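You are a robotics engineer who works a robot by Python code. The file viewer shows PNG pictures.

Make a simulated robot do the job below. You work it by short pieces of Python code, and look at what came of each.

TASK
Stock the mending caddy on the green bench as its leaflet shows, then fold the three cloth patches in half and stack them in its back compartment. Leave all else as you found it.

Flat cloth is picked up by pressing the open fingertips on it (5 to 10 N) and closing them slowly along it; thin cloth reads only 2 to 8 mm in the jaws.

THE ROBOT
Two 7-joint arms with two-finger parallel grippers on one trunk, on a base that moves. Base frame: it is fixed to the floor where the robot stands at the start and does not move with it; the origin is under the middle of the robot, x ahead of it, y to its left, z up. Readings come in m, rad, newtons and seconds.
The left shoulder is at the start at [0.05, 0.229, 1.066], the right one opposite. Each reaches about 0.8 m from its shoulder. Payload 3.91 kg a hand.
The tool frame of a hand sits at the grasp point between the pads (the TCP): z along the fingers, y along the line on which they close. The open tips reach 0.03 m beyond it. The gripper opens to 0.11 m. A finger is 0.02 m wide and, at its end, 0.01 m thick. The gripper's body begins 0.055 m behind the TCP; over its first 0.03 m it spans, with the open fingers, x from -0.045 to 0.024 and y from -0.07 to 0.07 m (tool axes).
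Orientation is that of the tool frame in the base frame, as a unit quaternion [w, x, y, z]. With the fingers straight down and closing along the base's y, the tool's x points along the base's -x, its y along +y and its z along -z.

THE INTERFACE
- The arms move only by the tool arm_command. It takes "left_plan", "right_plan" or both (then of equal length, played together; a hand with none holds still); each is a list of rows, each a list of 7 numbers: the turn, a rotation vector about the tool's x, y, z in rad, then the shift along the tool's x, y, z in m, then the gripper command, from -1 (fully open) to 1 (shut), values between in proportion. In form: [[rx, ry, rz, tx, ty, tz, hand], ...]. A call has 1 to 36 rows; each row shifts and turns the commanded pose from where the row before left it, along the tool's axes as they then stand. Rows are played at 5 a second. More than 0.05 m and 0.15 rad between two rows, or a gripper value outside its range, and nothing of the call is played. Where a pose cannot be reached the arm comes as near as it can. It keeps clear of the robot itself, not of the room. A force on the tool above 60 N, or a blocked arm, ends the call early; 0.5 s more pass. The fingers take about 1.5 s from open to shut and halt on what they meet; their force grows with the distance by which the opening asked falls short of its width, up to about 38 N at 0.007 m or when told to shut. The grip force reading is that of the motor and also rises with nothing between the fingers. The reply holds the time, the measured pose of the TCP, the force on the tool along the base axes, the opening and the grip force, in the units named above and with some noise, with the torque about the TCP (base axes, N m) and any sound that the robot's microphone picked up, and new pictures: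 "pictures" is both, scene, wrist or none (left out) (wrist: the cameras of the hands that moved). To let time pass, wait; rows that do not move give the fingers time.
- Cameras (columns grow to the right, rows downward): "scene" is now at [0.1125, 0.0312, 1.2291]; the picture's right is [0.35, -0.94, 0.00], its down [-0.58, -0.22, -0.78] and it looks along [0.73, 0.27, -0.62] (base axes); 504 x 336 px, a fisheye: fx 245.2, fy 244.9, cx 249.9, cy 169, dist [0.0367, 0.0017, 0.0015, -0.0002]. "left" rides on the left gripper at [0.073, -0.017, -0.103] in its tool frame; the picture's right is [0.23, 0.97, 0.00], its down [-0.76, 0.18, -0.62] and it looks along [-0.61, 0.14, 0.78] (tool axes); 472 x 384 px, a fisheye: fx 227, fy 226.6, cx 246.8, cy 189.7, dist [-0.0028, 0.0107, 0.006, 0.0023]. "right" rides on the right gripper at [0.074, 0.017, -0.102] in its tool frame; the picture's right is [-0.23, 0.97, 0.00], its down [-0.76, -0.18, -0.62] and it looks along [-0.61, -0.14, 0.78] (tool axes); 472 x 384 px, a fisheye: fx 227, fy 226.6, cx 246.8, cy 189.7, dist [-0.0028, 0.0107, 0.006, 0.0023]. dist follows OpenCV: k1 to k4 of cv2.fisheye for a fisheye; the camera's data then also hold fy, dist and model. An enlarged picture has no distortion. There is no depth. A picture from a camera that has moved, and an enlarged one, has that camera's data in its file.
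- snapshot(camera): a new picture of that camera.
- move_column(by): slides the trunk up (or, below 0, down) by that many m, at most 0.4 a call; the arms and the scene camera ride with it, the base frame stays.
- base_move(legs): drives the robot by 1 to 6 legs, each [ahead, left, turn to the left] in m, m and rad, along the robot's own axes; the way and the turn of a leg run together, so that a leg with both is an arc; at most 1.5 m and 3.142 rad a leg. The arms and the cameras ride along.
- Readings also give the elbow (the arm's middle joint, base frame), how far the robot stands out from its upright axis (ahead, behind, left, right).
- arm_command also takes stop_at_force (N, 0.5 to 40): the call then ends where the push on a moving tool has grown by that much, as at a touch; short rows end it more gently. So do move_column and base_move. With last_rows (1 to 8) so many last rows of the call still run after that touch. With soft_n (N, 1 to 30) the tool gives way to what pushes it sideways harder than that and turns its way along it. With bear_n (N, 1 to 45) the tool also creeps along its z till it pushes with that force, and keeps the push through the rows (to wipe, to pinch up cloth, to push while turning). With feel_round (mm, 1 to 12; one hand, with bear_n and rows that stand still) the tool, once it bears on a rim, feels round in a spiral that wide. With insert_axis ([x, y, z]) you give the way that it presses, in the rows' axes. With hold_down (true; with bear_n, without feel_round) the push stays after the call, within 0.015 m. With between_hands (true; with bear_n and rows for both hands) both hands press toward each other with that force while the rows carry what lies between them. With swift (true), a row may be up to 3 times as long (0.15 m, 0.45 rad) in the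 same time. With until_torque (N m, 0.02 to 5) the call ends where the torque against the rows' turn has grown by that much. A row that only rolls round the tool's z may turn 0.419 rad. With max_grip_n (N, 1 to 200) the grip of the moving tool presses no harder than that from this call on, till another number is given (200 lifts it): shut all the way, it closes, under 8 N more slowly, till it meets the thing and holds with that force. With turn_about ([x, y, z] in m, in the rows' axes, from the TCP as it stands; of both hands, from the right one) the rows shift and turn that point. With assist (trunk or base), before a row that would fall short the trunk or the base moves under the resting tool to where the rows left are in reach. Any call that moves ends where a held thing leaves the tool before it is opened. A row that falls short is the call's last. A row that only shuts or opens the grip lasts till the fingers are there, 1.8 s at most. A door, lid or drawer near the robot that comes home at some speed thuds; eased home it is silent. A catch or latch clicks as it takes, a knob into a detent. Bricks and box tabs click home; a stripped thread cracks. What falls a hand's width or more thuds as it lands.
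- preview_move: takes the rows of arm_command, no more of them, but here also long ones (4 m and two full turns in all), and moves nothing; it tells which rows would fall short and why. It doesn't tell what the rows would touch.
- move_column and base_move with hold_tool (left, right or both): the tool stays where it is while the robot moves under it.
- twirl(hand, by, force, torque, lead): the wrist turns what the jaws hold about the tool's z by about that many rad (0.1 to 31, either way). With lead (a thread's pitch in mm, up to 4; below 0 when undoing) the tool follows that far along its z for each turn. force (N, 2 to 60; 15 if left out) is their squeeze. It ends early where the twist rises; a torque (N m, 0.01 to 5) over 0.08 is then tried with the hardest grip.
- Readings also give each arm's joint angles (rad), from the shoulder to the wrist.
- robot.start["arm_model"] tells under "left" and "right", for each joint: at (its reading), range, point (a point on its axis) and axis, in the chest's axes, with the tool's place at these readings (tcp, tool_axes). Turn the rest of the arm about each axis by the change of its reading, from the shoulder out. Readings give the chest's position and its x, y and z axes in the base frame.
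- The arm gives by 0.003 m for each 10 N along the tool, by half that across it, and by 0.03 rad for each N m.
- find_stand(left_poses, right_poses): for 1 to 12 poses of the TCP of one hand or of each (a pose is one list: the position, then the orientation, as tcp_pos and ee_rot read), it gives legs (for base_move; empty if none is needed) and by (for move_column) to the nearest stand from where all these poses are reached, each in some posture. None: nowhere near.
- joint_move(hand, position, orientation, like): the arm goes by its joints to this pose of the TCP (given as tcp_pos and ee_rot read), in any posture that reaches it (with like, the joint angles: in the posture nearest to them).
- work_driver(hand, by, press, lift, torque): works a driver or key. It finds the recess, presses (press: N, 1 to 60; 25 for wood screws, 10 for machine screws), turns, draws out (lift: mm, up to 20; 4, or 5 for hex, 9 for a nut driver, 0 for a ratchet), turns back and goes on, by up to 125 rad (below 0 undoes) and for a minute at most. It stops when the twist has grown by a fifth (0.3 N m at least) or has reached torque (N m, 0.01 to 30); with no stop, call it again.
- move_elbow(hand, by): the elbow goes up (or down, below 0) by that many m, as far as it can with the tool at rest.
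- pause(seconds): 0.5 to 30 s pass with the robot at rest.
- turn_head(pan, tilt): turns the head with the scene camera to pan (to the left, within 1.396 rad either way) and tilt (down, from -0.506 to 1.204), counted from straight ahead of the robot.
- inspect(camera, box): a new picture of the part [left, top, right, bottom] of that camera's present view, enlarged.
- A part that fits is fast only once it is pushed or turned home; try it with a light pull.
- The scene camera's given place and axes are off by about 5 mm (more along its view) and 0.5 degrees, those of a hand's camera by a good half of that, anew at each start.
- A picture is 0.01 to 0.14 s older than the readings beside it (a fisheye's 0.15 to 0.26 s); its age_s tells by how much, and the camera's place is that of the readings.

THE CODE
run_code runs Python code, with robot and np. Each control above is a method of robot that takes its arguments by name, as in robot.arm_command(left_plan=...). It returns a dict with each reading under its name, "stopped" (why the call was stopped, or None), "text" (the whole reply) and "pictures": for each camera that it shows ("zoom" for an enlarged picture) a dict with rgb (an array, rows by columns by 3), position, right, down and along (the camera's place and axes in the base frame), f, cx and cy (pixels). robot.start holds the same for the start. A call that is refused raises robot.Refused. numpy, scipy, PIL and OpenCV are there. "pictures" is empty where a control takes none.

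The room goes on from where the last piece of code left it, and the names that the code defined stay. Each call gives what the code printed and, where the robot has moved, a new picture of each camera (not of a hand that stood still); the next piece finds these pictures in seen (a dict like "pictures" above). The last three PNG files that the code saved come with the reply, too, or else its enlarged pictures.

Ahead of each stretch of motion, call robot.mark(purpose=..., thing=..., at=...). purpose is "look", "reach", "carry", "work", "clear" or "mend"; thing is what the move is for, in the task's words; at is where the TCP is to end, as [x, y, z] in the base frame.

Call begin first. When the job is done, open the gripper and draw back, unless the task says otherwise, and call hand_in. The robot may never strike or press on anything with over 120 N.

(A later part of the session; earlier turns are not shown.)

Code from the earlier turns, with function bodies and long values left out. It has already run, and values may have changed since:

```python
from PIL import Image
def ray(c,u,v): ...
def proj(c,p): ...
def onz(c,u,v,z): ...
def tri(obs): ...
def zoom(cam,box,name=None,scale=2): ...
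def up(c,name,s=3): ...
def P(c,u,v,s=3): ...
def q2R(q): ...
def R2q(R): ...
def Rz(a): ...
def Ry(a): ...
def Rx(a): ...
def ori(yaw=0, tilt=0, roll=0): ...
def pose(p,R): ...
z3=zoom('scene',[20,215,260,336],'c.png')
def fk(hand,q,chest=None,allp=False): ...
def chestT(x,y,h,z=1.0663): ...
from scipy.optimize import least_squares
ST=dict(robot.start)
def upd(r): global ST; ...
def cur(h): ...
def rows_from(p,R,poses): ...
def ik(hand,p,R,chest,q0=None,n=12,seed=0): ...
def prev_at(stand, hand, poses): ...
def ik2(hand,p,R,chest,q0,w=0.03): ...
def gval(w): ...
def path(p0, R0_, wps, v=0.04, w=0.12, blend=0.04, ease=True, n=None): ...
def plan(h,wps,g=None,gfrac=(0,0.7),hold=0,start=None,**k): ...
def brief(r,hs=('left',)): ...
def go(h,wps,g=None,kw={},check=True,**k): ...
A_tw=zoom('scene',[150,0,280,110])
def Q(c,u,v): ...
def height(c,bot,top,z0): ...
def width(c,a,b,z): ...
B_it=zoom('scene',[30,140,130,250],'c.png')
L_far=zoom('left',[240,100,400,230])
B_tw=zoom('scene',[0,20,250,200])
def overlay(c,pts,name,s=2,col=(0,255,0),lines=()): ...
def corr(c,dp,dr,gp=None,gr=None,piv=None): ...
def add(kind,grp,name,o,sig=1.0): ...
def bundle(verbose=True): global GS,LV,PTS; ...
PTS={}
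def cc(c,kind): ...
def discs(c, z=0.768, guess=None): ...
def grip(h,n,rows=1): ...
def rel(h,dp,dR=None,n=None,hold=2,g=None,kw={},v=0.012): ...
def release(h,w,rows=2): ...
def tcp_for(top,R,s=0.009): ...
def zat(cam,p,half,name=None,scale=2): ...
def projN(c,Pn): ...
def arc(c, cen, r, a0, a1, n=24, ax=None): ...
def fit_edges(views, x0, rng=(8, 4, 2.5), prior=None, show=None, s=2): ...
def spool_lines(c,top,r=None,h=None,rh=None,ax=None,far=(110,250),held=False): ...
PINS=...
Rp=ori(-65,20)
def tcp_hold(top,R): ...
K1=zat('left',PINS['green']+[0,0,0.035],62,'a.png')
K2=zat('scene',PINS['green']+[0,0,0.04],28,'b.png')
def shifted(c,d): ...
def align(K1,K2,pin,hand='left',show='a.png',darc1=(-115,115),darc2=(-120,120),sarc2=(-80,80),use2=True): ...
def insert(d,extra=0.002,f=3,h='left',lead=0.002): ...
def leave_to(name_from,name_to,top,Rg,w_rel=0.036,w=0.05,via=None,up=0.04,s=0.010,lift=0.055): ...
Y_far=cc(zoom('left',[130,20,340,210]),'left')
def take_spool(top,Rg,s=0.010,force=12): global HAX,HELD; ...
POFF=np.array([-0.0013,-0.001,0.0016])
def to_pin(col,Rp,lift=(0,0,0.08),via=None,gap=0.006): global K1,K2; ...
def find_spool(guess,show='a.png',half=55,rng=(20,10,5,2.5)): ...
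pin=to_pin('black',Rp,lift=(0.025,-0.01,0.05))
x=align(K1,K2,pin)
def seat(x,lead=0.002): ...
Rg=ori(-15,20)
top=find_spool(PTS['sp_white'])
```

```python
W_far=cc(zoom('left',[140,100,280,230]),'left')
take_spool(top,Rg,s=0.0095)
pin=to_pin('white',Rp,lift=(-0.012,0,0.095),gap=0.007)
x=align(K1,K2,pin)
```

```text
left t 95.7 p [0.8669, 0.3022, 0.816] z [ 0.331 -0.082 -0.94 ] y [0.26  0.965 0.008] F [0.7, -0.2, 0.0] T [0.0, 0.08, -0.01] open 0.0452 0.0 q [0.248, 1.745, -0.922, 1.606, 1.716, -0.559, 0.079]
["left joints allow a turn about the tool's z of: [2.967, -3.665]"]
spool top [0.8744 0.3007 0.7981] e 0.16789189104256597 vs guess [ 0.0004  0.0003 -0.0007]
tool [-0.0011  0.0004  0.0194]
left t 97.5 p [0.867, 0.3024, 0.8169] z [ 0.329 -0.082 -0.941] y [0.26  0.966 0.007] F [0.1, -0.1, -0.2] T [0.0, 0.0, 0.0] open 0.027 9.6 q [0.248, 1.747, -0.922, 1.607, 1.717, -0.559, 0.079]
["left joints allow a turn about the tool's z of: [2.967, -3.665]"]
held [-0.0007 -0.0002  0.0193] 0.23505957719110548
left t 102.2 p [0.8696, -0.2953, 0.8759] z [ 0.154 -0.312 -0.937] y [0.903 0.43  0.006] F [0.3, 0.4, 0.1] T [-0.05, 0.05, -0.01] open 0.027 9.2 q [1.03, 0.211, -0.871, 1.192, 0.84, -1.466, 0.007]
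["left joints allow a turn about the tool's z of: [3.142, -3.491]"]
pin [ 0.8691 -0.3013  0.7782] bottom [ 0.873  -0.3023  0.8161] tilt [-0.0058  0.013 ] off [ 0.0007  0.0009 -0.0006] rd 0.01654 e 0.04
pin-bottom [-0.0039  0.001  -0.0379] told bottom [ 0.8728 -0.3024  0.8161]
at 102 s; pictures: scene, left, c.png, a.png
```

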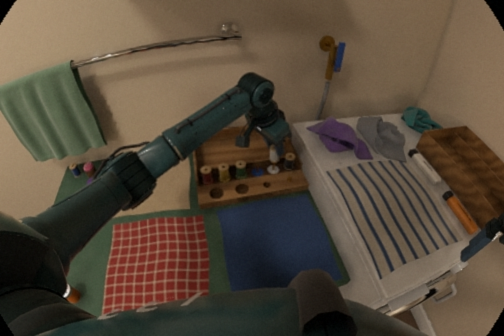

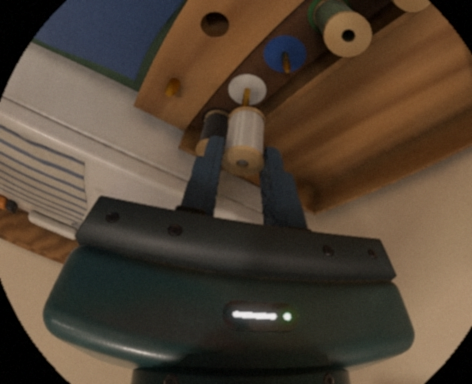

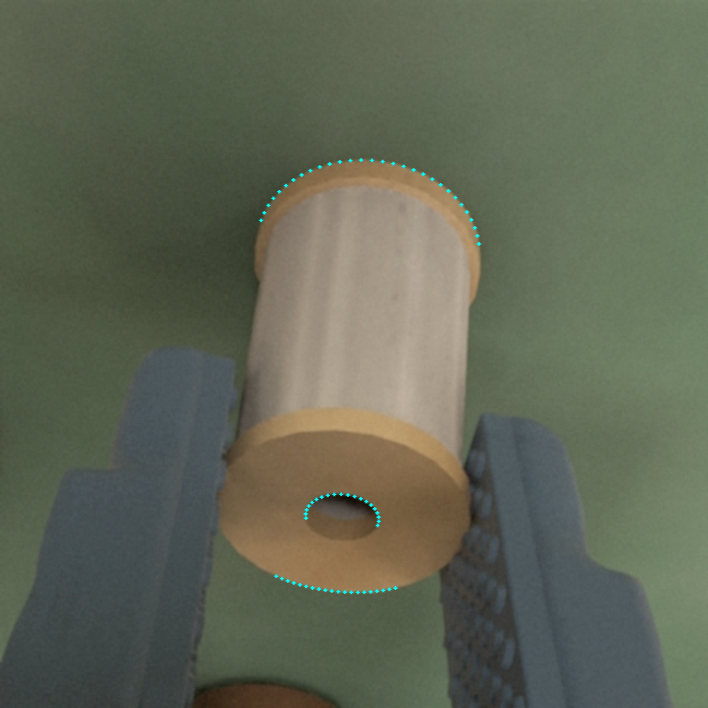

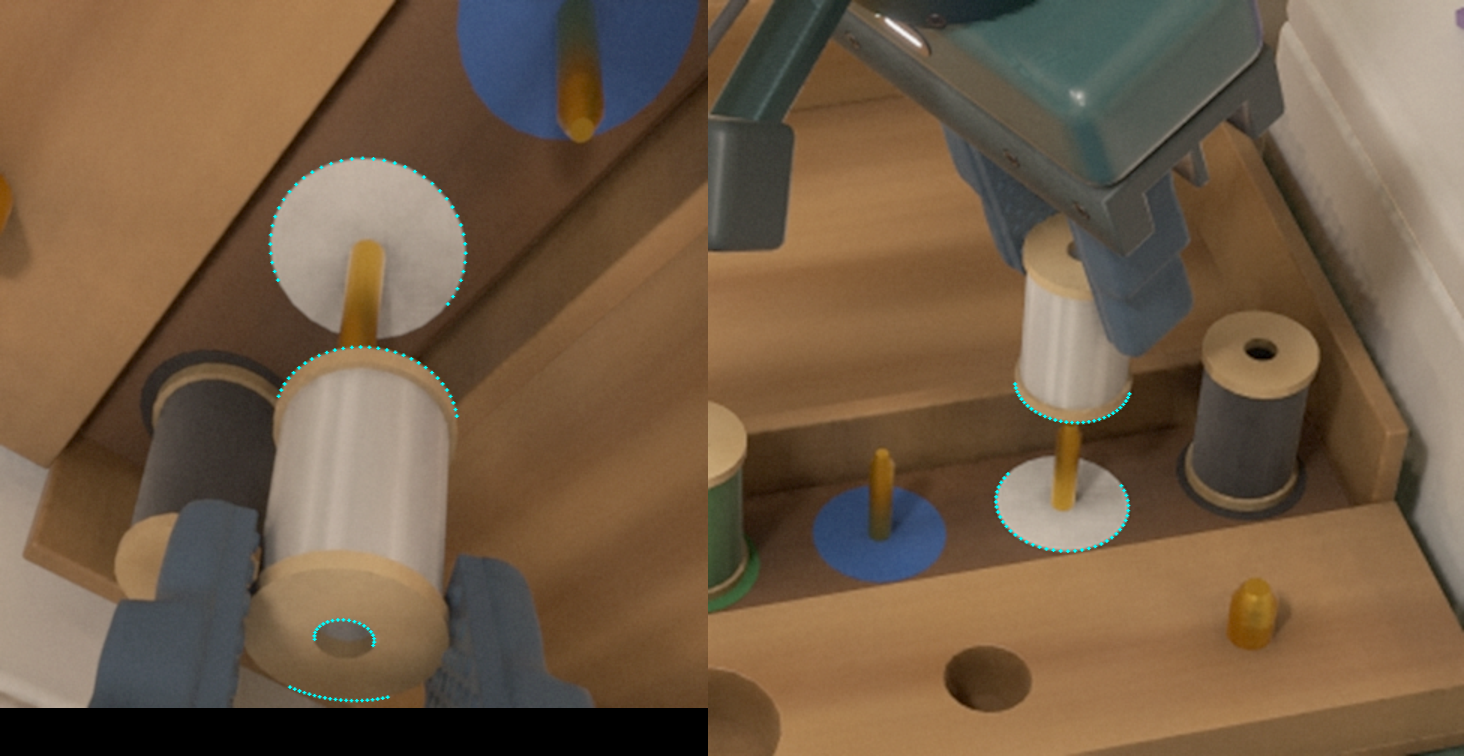

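```python
seat(x)
def sv(c,name,s=2,gam=0.8):
    im=Image.fromarray((255*(c['rgb']/255.)**gam).astype('uint8')); im.resize((int(im.width*s),int(im.height*s)),Image.BICUBIC).save(name)
sv(A_tw,'a.png'); sv(B_tw,'b.png'); sv(L_far,'c.png')
```

```text
left t 105.1 p [0.8659, -0.2944, 0.838] z [ 0.148 -0.311 -0.939] y [0.905 0.425 0.002] F [-0.1, -0.1, 0.8] T [0.03, -0.02, 0.03] open 0.0268 11.1 q [0.974, 0.204, -0.888, 1.159, 0.813, -1.395, -0.016]
STOPPED stopped in row 11 (left hand): the force on the tool changed by as much as was asked; the commanded pose now lies on the row's line, as far along as the tool got
["left joints allow a turn about the tool's z of: [3.142, -3.491]", "stopped in row 11 (left hand): the force on the tool changed by as much as was asked; the commanded pose now lies on the row's line, as far along as the tool got"]
went [-0.0037  0.0009 -0.0379] of [-0.0039  0.001  -0.0379]
at 105 s; pictures: scene, left, a.png, b.png, c.png
```

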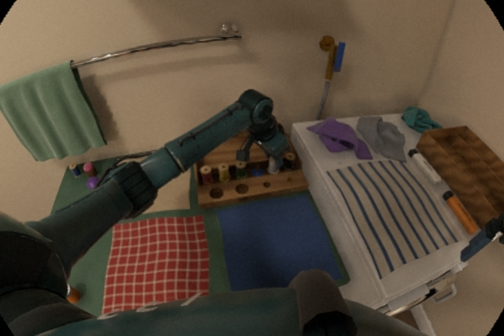

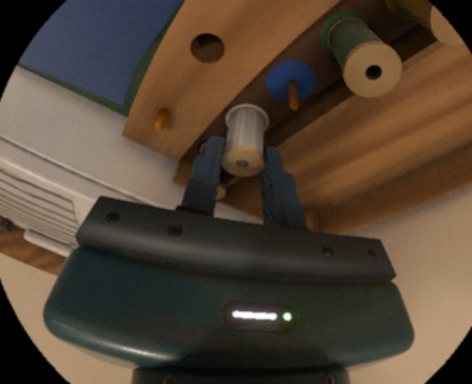

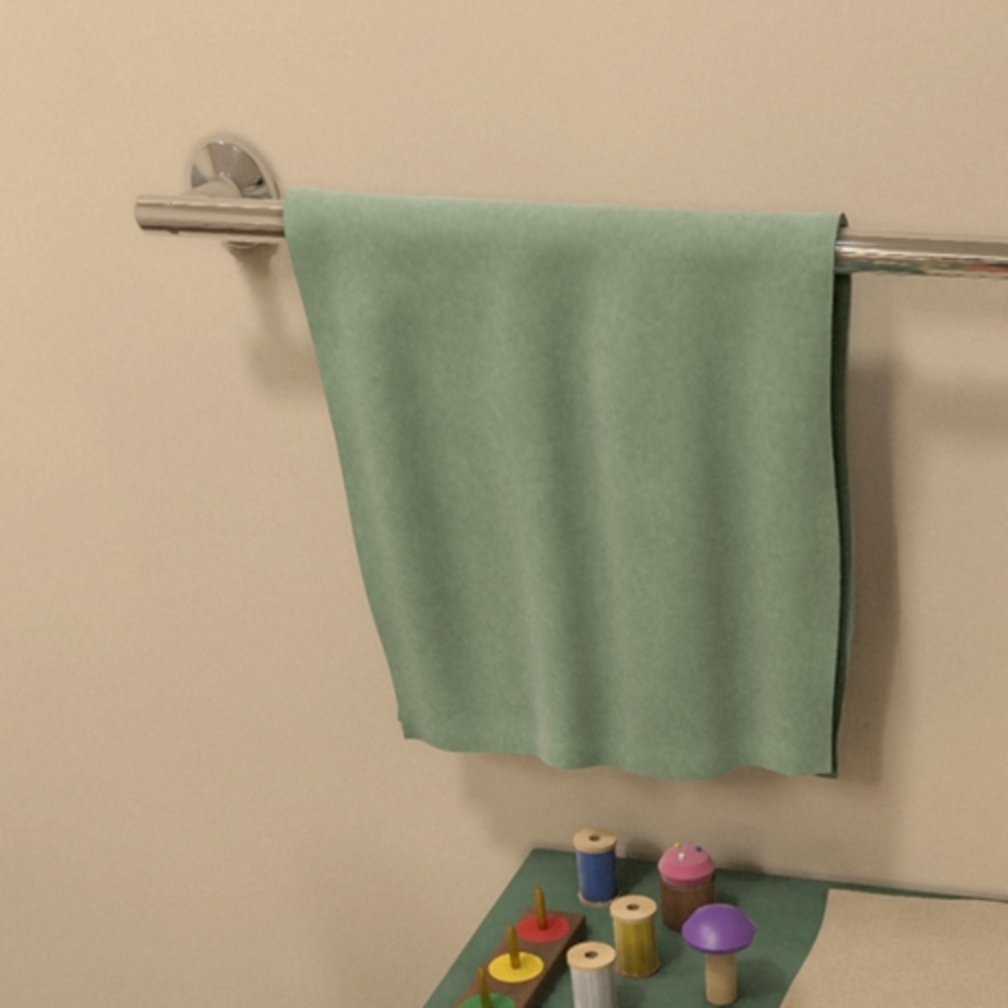

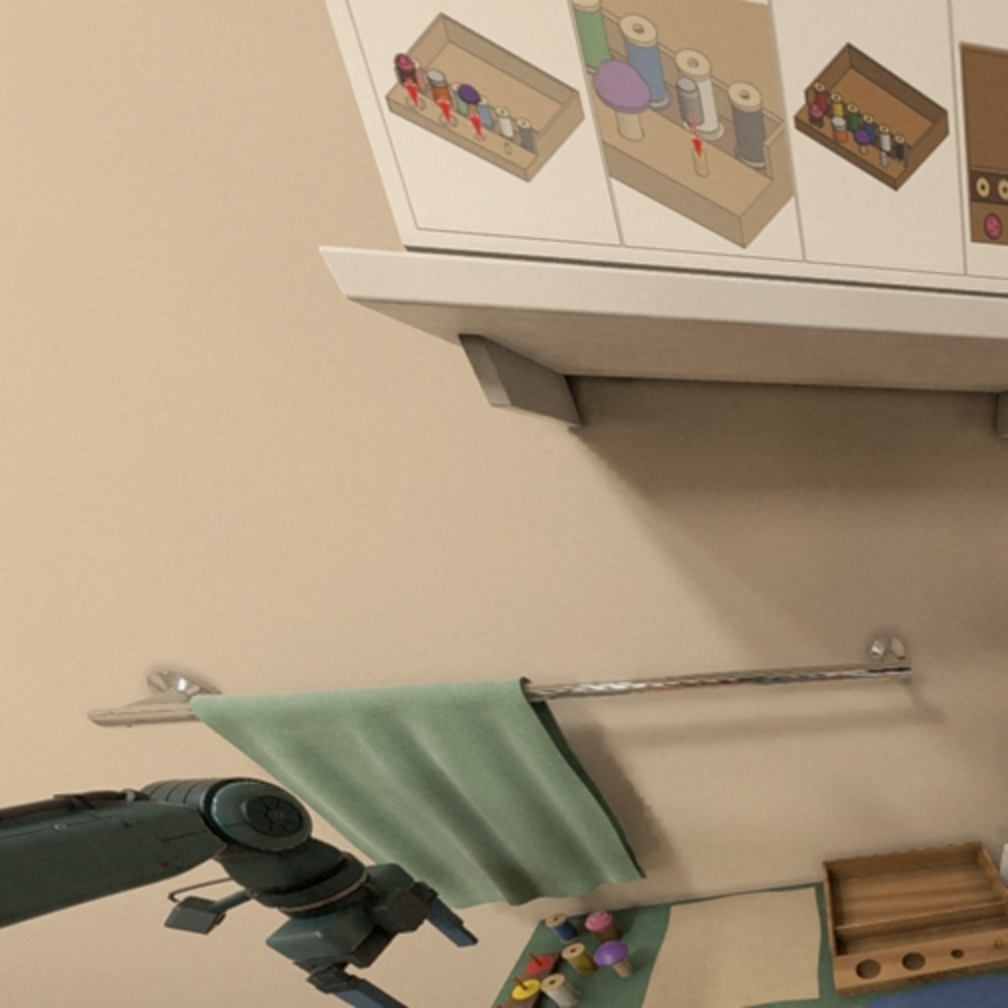

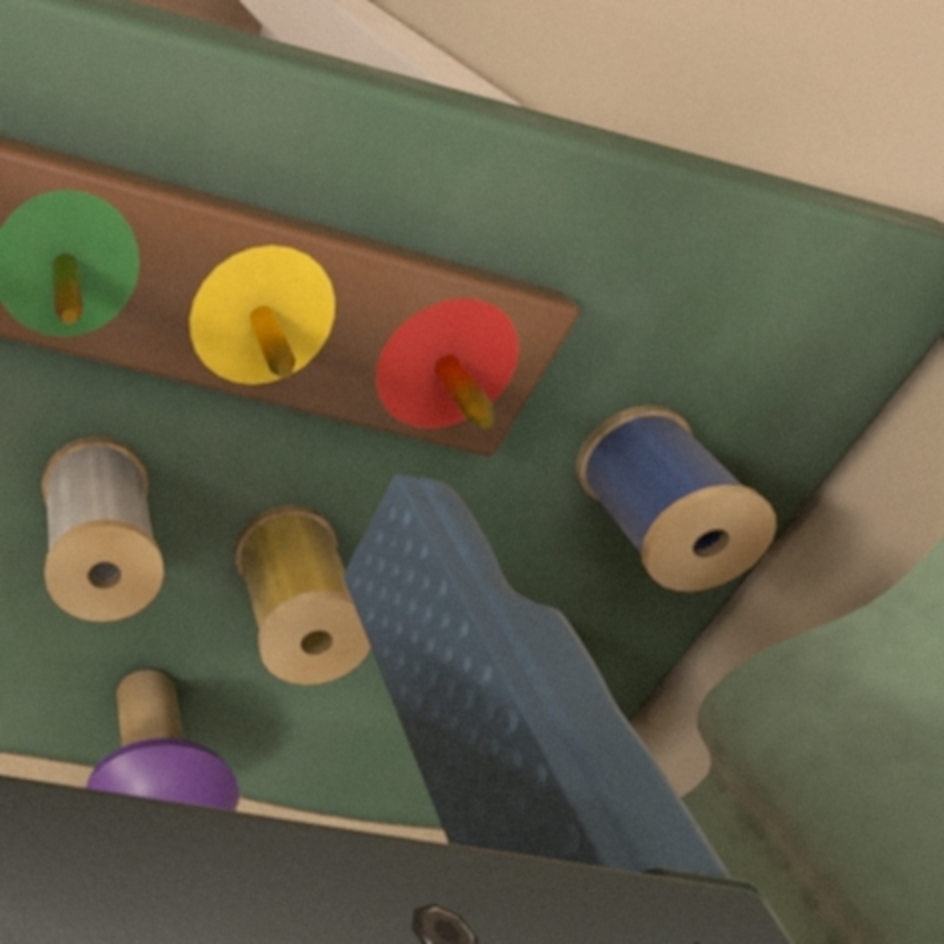

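```python
a_,b_,l_,bi=cc(A_tw,'scene'),cc(B_tw,'scene'),cc(L_far,'left'),cc(B_it,'scene')
print('corner',tri([Q(a_,833,776),Q(b_,642,878)])); print('bar L',tri([Q(a_,138,212),Q(b_,91,716)])); print('top R',tri([Q(a_,843,214),Q(b_,525,679)]))
print('bar R',tri([Q(b_,911,669),Q(cc(z3,'scene'),962,310)]))
print('bulge',tri([Q(a_,565,768),Q(bi,402,223),Q(l_,700,705)]))
print('hem L',[onz(*Q(l_,*uv),0.856) for uv in [(943,535),(850,612),(750,660),(700,710),(708,770)]])
print('hem B',[onz(*Q(bi,*uv),0.856) for uv in [(230,232),(370,208),(402,223),(510,195),(590,197),(715,146),(770,152),(820,133)]])
sv(Y_far,'a.png'); sv(W_far,'b.png')
```

```text
corner (array([1.    , 0.184 , 0.8611]), [array([-0.3, -0.6]), array([0.2, 0.2])])
bar L (array([1.0027, 0.5577, 1.1224]), [array([-0.5, -1.7]), array([1.1, 0.8])])
top R (array([1.0116, 0.1883, 1.1324]), [array([0.2, 1.2]), array([-0.4, -0.5])])
bar R (array([ 0.9511, -0.2273,  1.1351]), [array([-0.6, -0.5]), array([0.5, 0.4])])
bulge (array([0.9659, 0.3416, 0.8657]), [array([-1. , -1.2]), array([2.4, 1. ]), array([-0.4,  0.3])])
hem L [array([0.9924, 0.3782, 0.856 ]), array([0.9884, 0.3606, 0.856 ]), array([0.9782, 0.3469, 0.856 ]), array([0.9768, 0.3337, 0.856 ]), array([0.9882, 0.3196, 0.856 ])]
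hem B [array([0.9906, 0.4256, 0.856 ]), array([0.9949, 0.3731, 0.856 ]), array([0.9808, 0.3551, 0.856 ]), array([0.991 , 0.3158, 0.856 ]), array([0.9818, 0.2804, 0.856 ]), array([1.0084, 0.2357, 0.856 ]), array([0.9981, 0.2096, 0.856 ]), array([1.008 , 0.1901, 0.856 ])]
at 105 s; pictures: a.png, b.png
```

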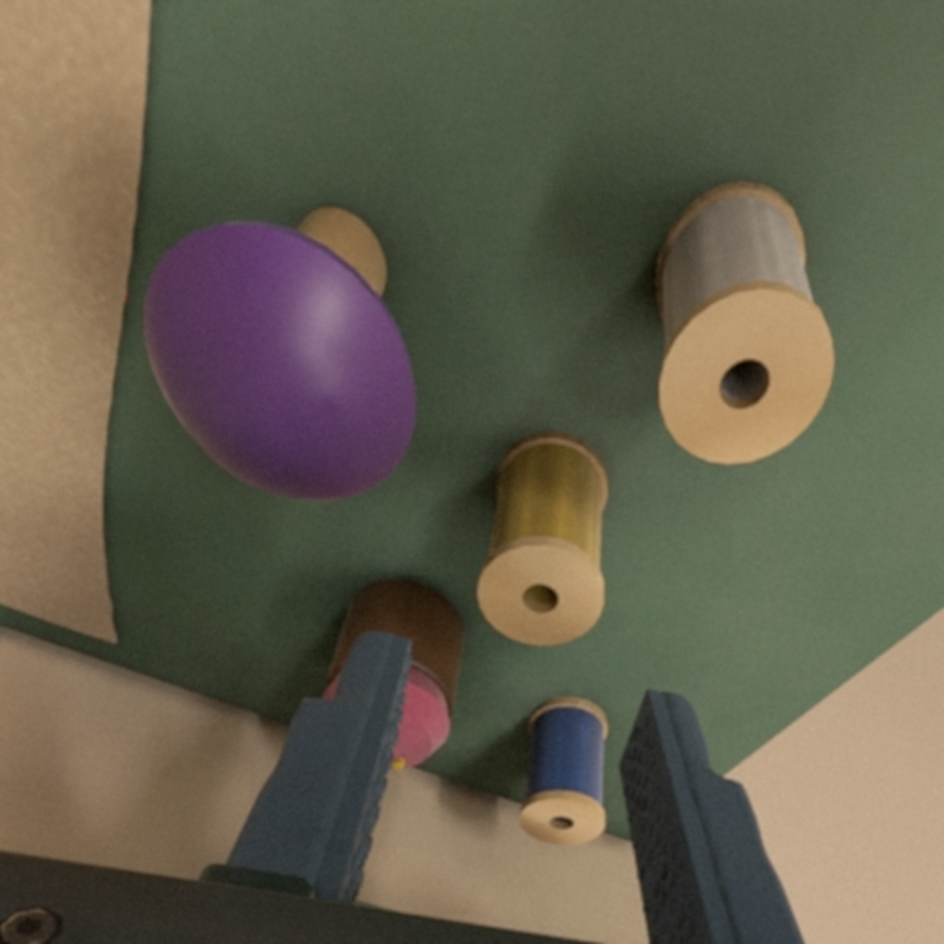

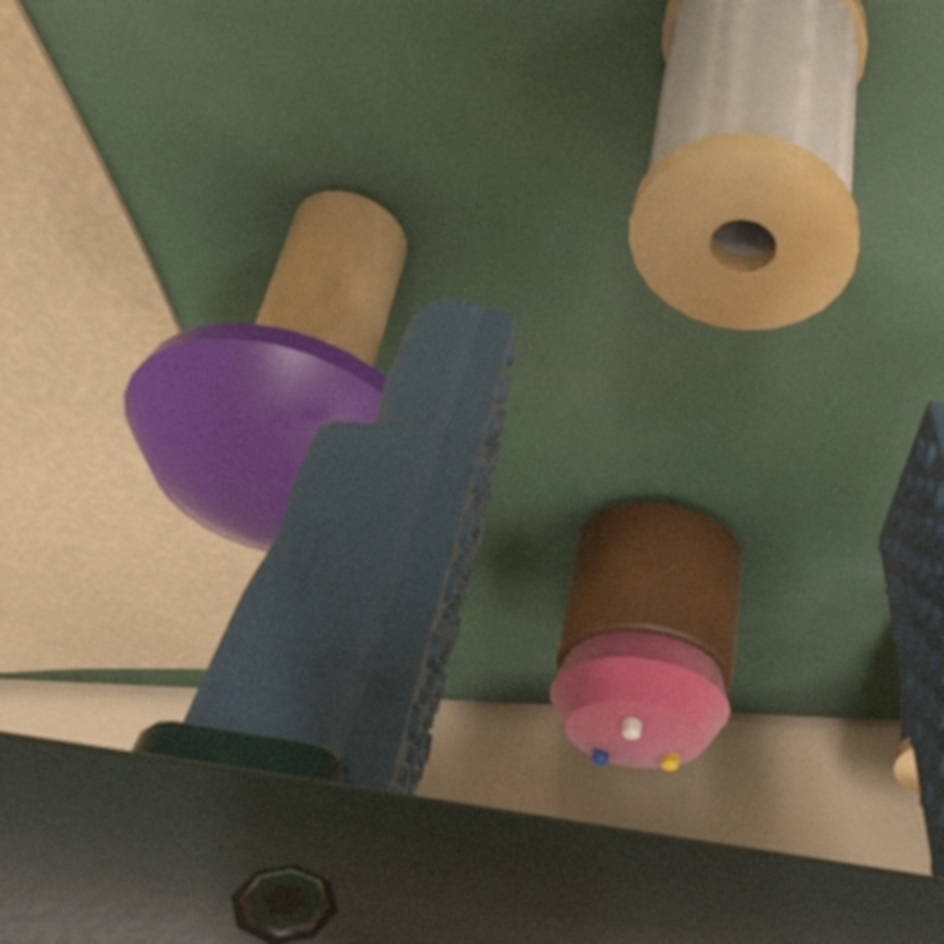

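```python
xb,e=fit_edges([(Y_far,lambda x:spool_lines(Y_far,np.r_[x,0.7987],0.014,0.042,0.004))],PTS['sp_blue'][:2],rng=(8,4,2)); print(xb,e)
blue=np.r_[(xb+PTS['sp_blue'][:2])/2,0.7987]
Rg=ori(-4,60); tg=tcp_for(blue,Rg,0.009); print(tg)
p,R=cur('left')
robot.mark(purpose='clear',thing='white spool',at=[float(a) for a in p+[0,0,0.06]])
release('left',0.036)
robot.mark(purpose='reach',thing='blue spool',at=[float(a) for a in tg])
p,R=cur('left')
r=go('left',[(p+[-0.004,0.008,0.065],R),([0.87,0.1,0.915],ori(-25,40)),([0.895,0.345,0.895],Rg),([0.915,0.346,0.83],Rg),(tg+[-0.045,0.003,0.008],Rg)],g=gval(0.046),gfrac=(0.3,0.7),v=0.038,blend=0.03,hold=2)
HB=zat('left',blue-[0,0,0.02],55,'a.png'); SB=zat('scene',blue+[-0.04,0,0.03],45,'b.png')
```

```text
[1.0121 0.3413] 0.3141792911165511
[0.9926 0.342  0.8077]
left t 105.7 p [0.8658, -0.2944, 0.8379] z [ 0.148 -0.311 -0.939] y [0.905 0.425 0.002] F [0.2, -0.3, 0.5] T [0.06, 0.03, 0.02] open 0.0357 0.0 q [0.974, 0.204, -0.888, 1.159, 0.813, -1.395, -0.016]
["left joints allow a turn about the tool's z of: [3.142, -3.491]"]
left t 111.1 p [0.9465, 0.3454, 0.8145] z [ 0.867 -0.058 -0.495] y [ 0.065  0.998 -0.001] F [0.7, -0.2, 0.7] T [0.0, 0.08, 0.0] open 0.0458 0.0 q [1.768, 1.613, -2.581, 1.41, -1.086, -0.297, 2.883]
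["left joints allow a turn about the tool's z of: [5.934, -0.175]"]
at 111 s; pictures: scene, left, a.png, b.png
```

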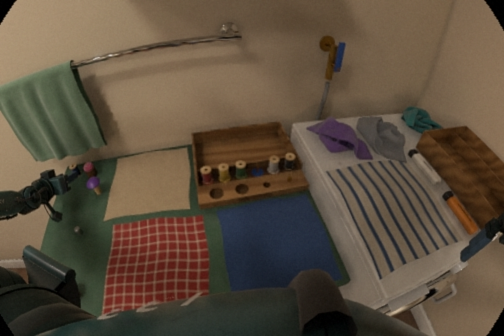

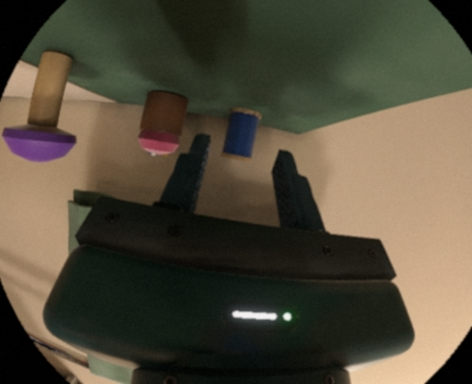

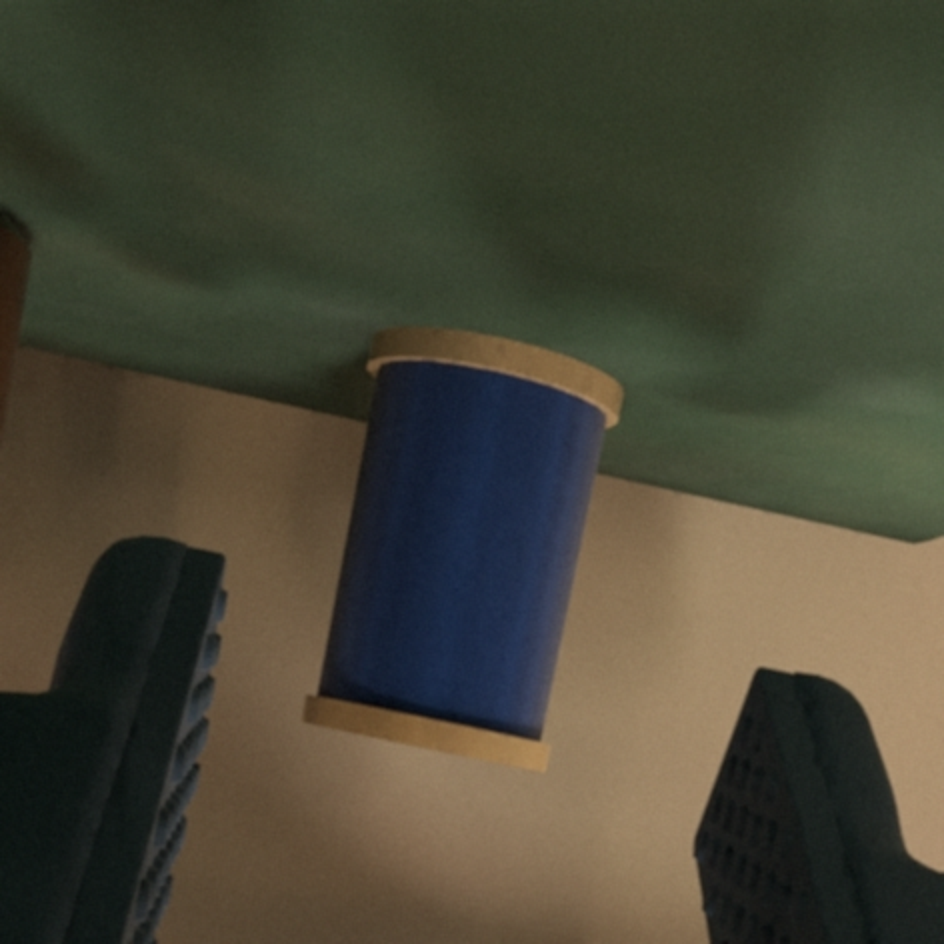

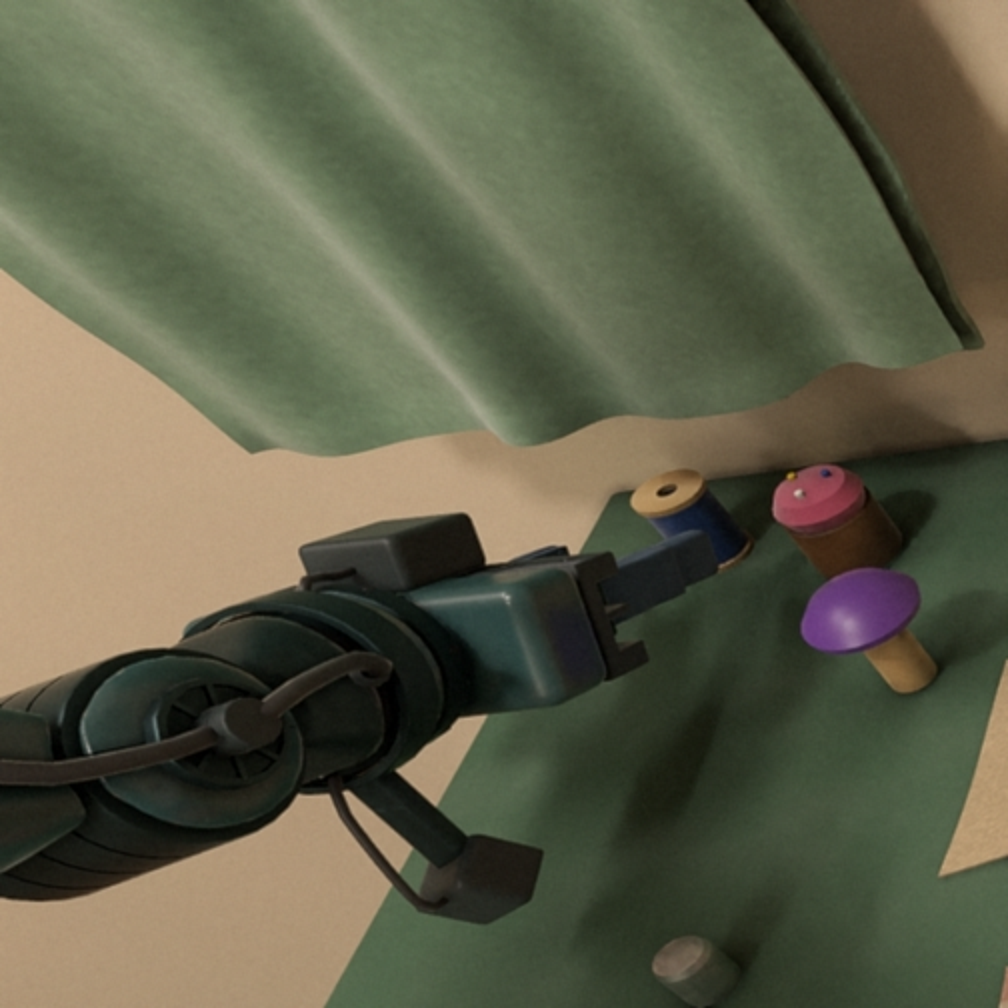

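```python
def side_lines(c,bot,r,z0,z1,ax=None,n=12):
    a=np.array([0,0,1.]) if ax is None else ax
    e1=c['position']-bot; e1=e1-a*(e1@a); dist=np.linalg.norm(e1); e1/=dist; e2=np.cross(a,e1); al=np.arccos(r/dist)
    return [bot+r*(np.cos(al)*e1+sg*np.sin(al)*e2)+np.linspace(z0,z1,n)[:,None]*a for sg in (1,-1)]
def low_lines(c,bot,rt,fl,ax=None,held=False):
    a=np.array([0,0,1.]) if ax is None else ax
    return [arc(c,bot,0.014,-70,70,24,a),arc(c,bot+a*(0.042-fl),0.014,-55,55,20,a),arc(c,bot+a*0.042,0.014,-55,55,20,a)]+side_lines(c,bot,rt,0.006,0.022 if held else 0.036,a)
b0=onz(*Q(HB,425,746),0.7987); 
x,e=fit_edges([(HB,lambda x:low_lines(HB,x[:3],x[3],x[4]))],[*(blue-[0,0,0.042]),0.013,0.003],rng=(14,8,4,2),show='a.png',prior=lambda x:[(x[3]-0.013)/0.0005,(x[4]-0.003)/0.0003]); print(x,e)
RT,FL=x[3],x[4]
blue2=x[:3]+[0,0,0.042]; tg=tcp_for(blue2,Rg,0.009); print(tg,ST['left_elbow'])
Rpb=ori(-70,60); HELD=Rg.T@(blue2-tg); HAX=Rg.T@np.array([0,0,1.])
tp=tcp_hold(PINS['blue']+POFF+[0,0,0.0295+0.007+0.042],Rpb)
wp=[(tg,Rg),(tg+[-0.004,0,0.008],Rg),(tg+[-0.085,0.005,0.02],Rg),(tg+[-0.12,0,0.10],Rg),([0.85,0.05,0.91],ori(-40,60)),(tp+[-0.012,0.03,0.028],Rpb),(tp,Rpb),(tp-[0,0,0.037],Rpb)]
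pv=robot.preview_move(left_plan=rows_from(*cur('left'),[(a,b,0) for a,b in wp])); print(pv['text'])
```

```text
[0.9988 0.3395 0.7588 0.0117 0.0037] 0.19577691596643543
[0.9806 0.3407 0.8098] [0.571, 0.3741, 1.122]
every row is in reach
at 111 s; pictures: scene, a.png
```

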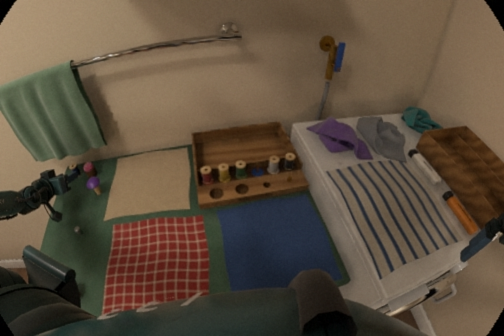

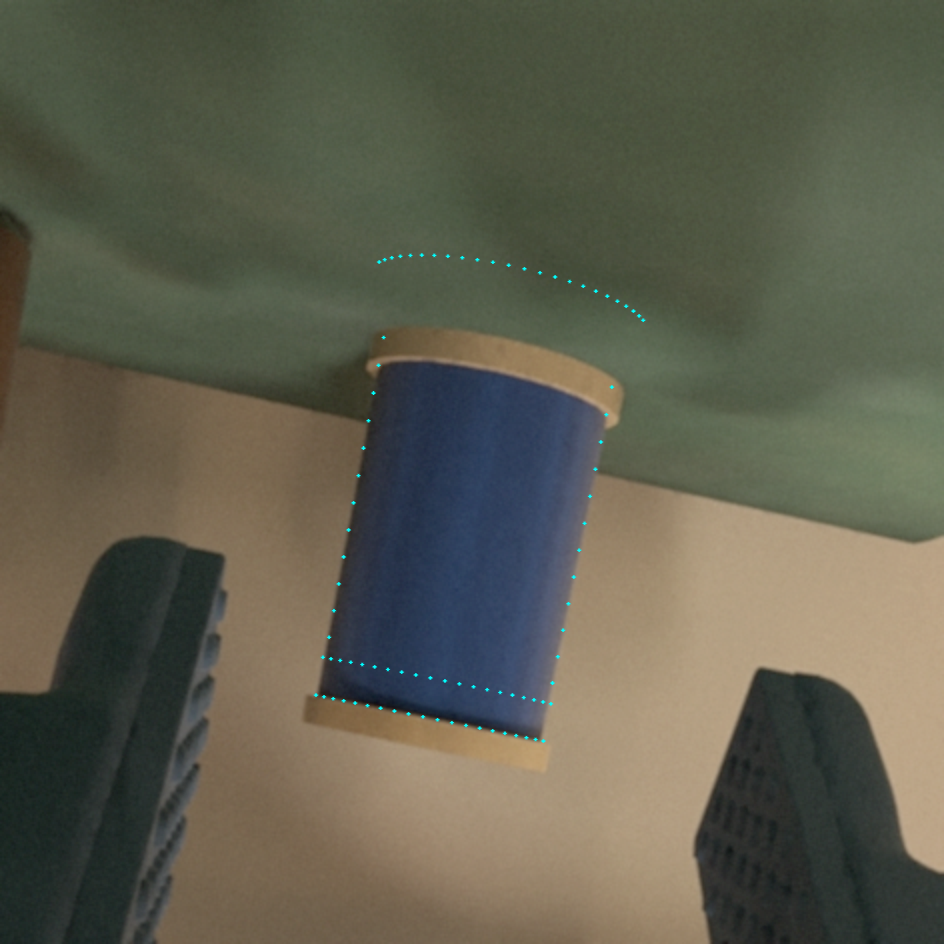

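```python
def f(x): return np.r_[proj(HB,x+[0,0,0.042])-Q(HB,426,746)[1:],proj(HB,arc(HB,x,0.014,0,1,2)[0])-Q(HB,500,336)[1:]]
b0=least_squares(f,blue-[0,0,0.042],x_scale=0.001).x; print(b0)
x,e=fit_edges([(HB,lambda x:low_lines(HB,x[:3],x[3],x[4]))],[*b0,0.0127,0.003],rng=(4,3,2),show='a.png',prior=lambda x:[(x[3]-0.013)/0.001,(x[4]-0.003)/0.0005]); print(x,e)
RT,FL=x[3],x[4]; blue2=x[:3]+[0,0,0.042]
print(onz(*Q(SB,667,490),0.7987), HB['position'])
```

```text
[1.0135 0.3395 0.762 ]
[1.0142 0.3395 0.762  0.0127 0.0032] 0.2105975506391022
[1.0096 0.341  0.7987] [0.8177 0.3385 0.8007]
at 111 s; pictures: a.png
```

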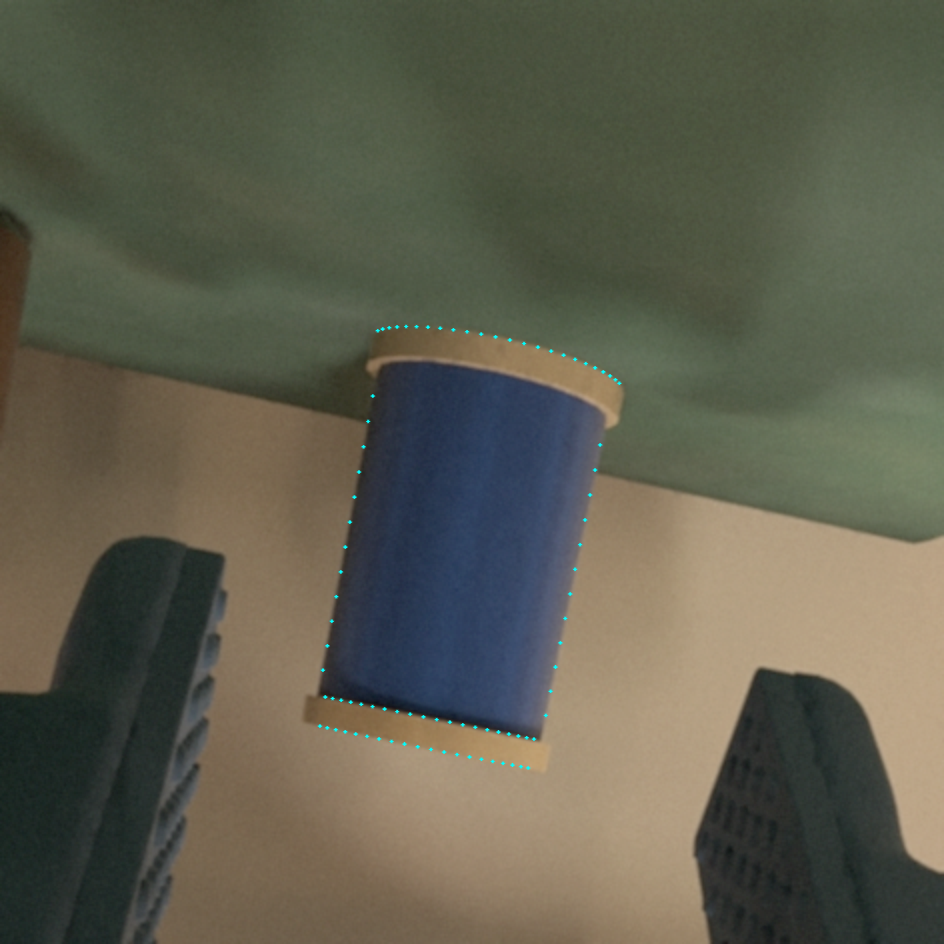

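```python
tg=tcp_for(blue2,Rg,0.009)
r=go('left',[(tg,Rg)],v=0.009,hold=1,kw=dict(pictures='none',stop_at_force=4))
HB=zat('left',blue2-[0,0,0.02],55); SB=zat('scene',blue+[-0.02,0,0.03],40,'b.png')
x,e=fit_edges([(HB,lambda x:low_lines(HB,x[:3],RT,FL))],blue2-[0,0,0.042],rng=(7,4,2),show='a.png'); p,R=cur('left'); print(x,e,R.T@(x+[0,0,0.042]-p))
```

```text
left t 114.1 p [0.9965, 0.3407, 0.814] z [ 0.86  -0.054 -0.508] y [0.066 0.998 0.005] F [-0.1, -0.2, 0.1] T [0.0, -0.03, 0.01] open 0.0458 0.0 q [1.133, 1.47, -1.915, 1.222, -1.171, -0.209, 3.03]
["left joints allow a turn about the tool's z of: [6.109, 0.0]"]
[1.0134 0.3394 0.7616] 0.07040397705758733 [ 0.0003 -0.0003  0.0199]
at 114 s; pictures: scene, left, b.png, a.png
```

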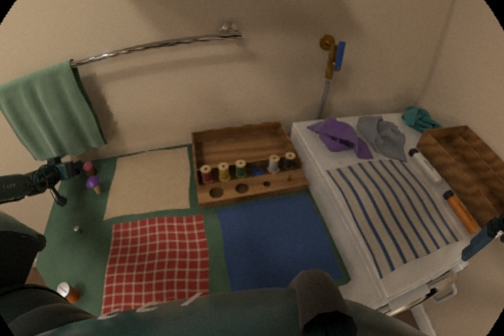

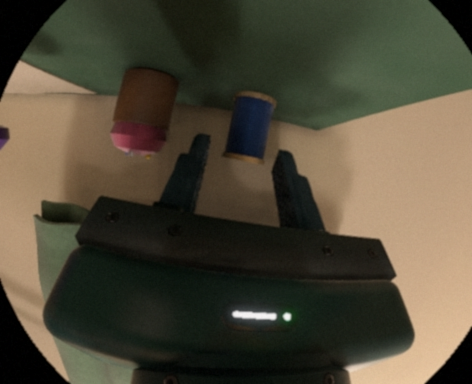

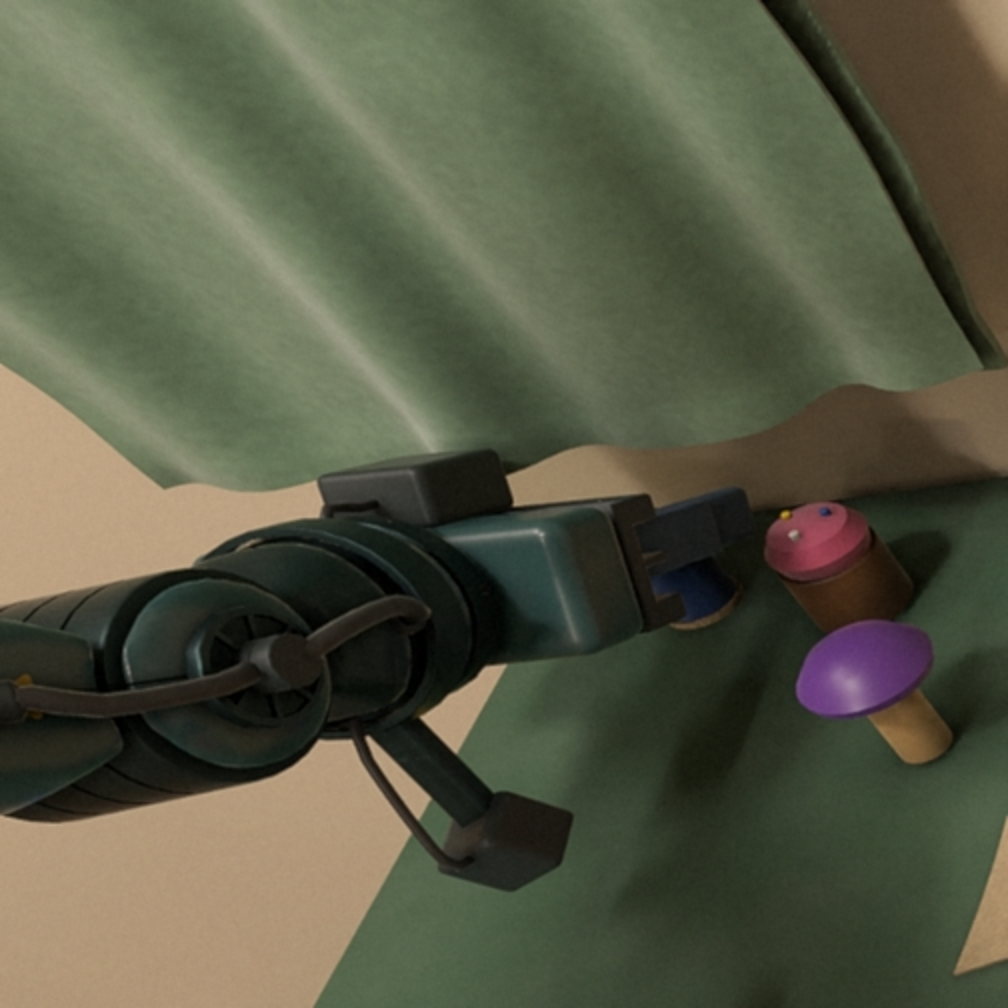

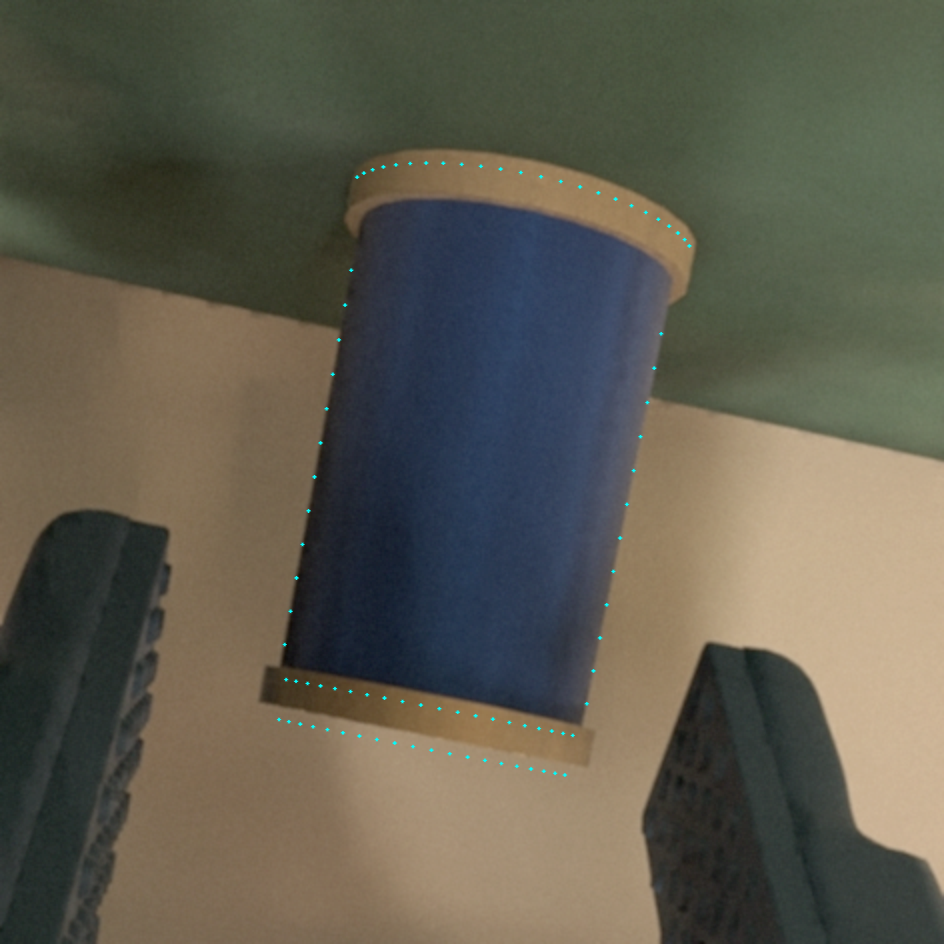

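```python
P_low=cc(zoom('left',[95,50,205,170]),'left')
r=grip('left',12)
HB=zat('left',blue2-[0,0,0.02],55)
x,e=fit_edges([(HB,lambda x:low_lines(HB,x[:3],RT,FL,held=True))],x-[0,0,0.0011],rng=(5,3,2),show='c.png',s=1.5); p,R=cur('left'); HELD=R.T@(x+[0,0,0.042]-p); HAX=R.T@np.array([0,0,1.]); print(x,e,HELD)
assert 0.025<r['left_opening']<0.03
pin=PINS['blue']+POFF
tp=tcp_hold(pin+[0,0,0.0295+0.012+0.042],Rpb)
robot.mark(purpose='carry',thing='blue spool',at=[float(a) for a in tp-[0,0,0.0415]])
wp=[(p+[-0.008,0,0.010],R),(p+[-0.085,0.005,0.022],R),(p+[-0.12,0,0.105],R),([0.85,0.05,0.92],ori(-40,60)),(tp+[-0.012,0.03,0.025],Rpb),(tp,Rpb)]
r=go('left',wp,v=0.034,blend=0.03,hold=3,kw=dict(pictures='none'))
K1=zat('left',pin+[0,0,0.04],75,'a.png'); K2=zat('scene',pin+[0,0,0.04],34,'b.png')
```

```text
left t 116.1 p [0.9966, 0.3407, 0.8142] z [ 0.86  -0.054 -0.508] y [0.066 0.998 0.005] F [0.0, -0.3, 0.2] T [-0.01, -0.03, 0.01] open 0.0262 9.5 q [1.134, 1.47, -1.916, 1.222, -1.171, -0.209, 3.03]
["left joints allow a turn about the tool's z of: [6.109, 0.0]"]
[1.0128 0.3396 0.7607] 0.2428770920612697 [ 0.0017 -0.0001  0.0198]
left t 121.7 p [0.8673, -0.241, 0.8725] z [ 0.3   -0.809 -0.505] y [0.938 0.346 0.004] F [0.0, 0.0, 0.3] T [0.08, 0.01, 0.04] open 0.0262 9.2 q [0.862, 0.735, -1.115, 1.634, 1.044, -0.501, 0.019]
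["left joints allow a turn about the tool's z of: [5.934, -3.84]"]
at 122 s; pictures: scene, left, c.png, a.png, b.png
```

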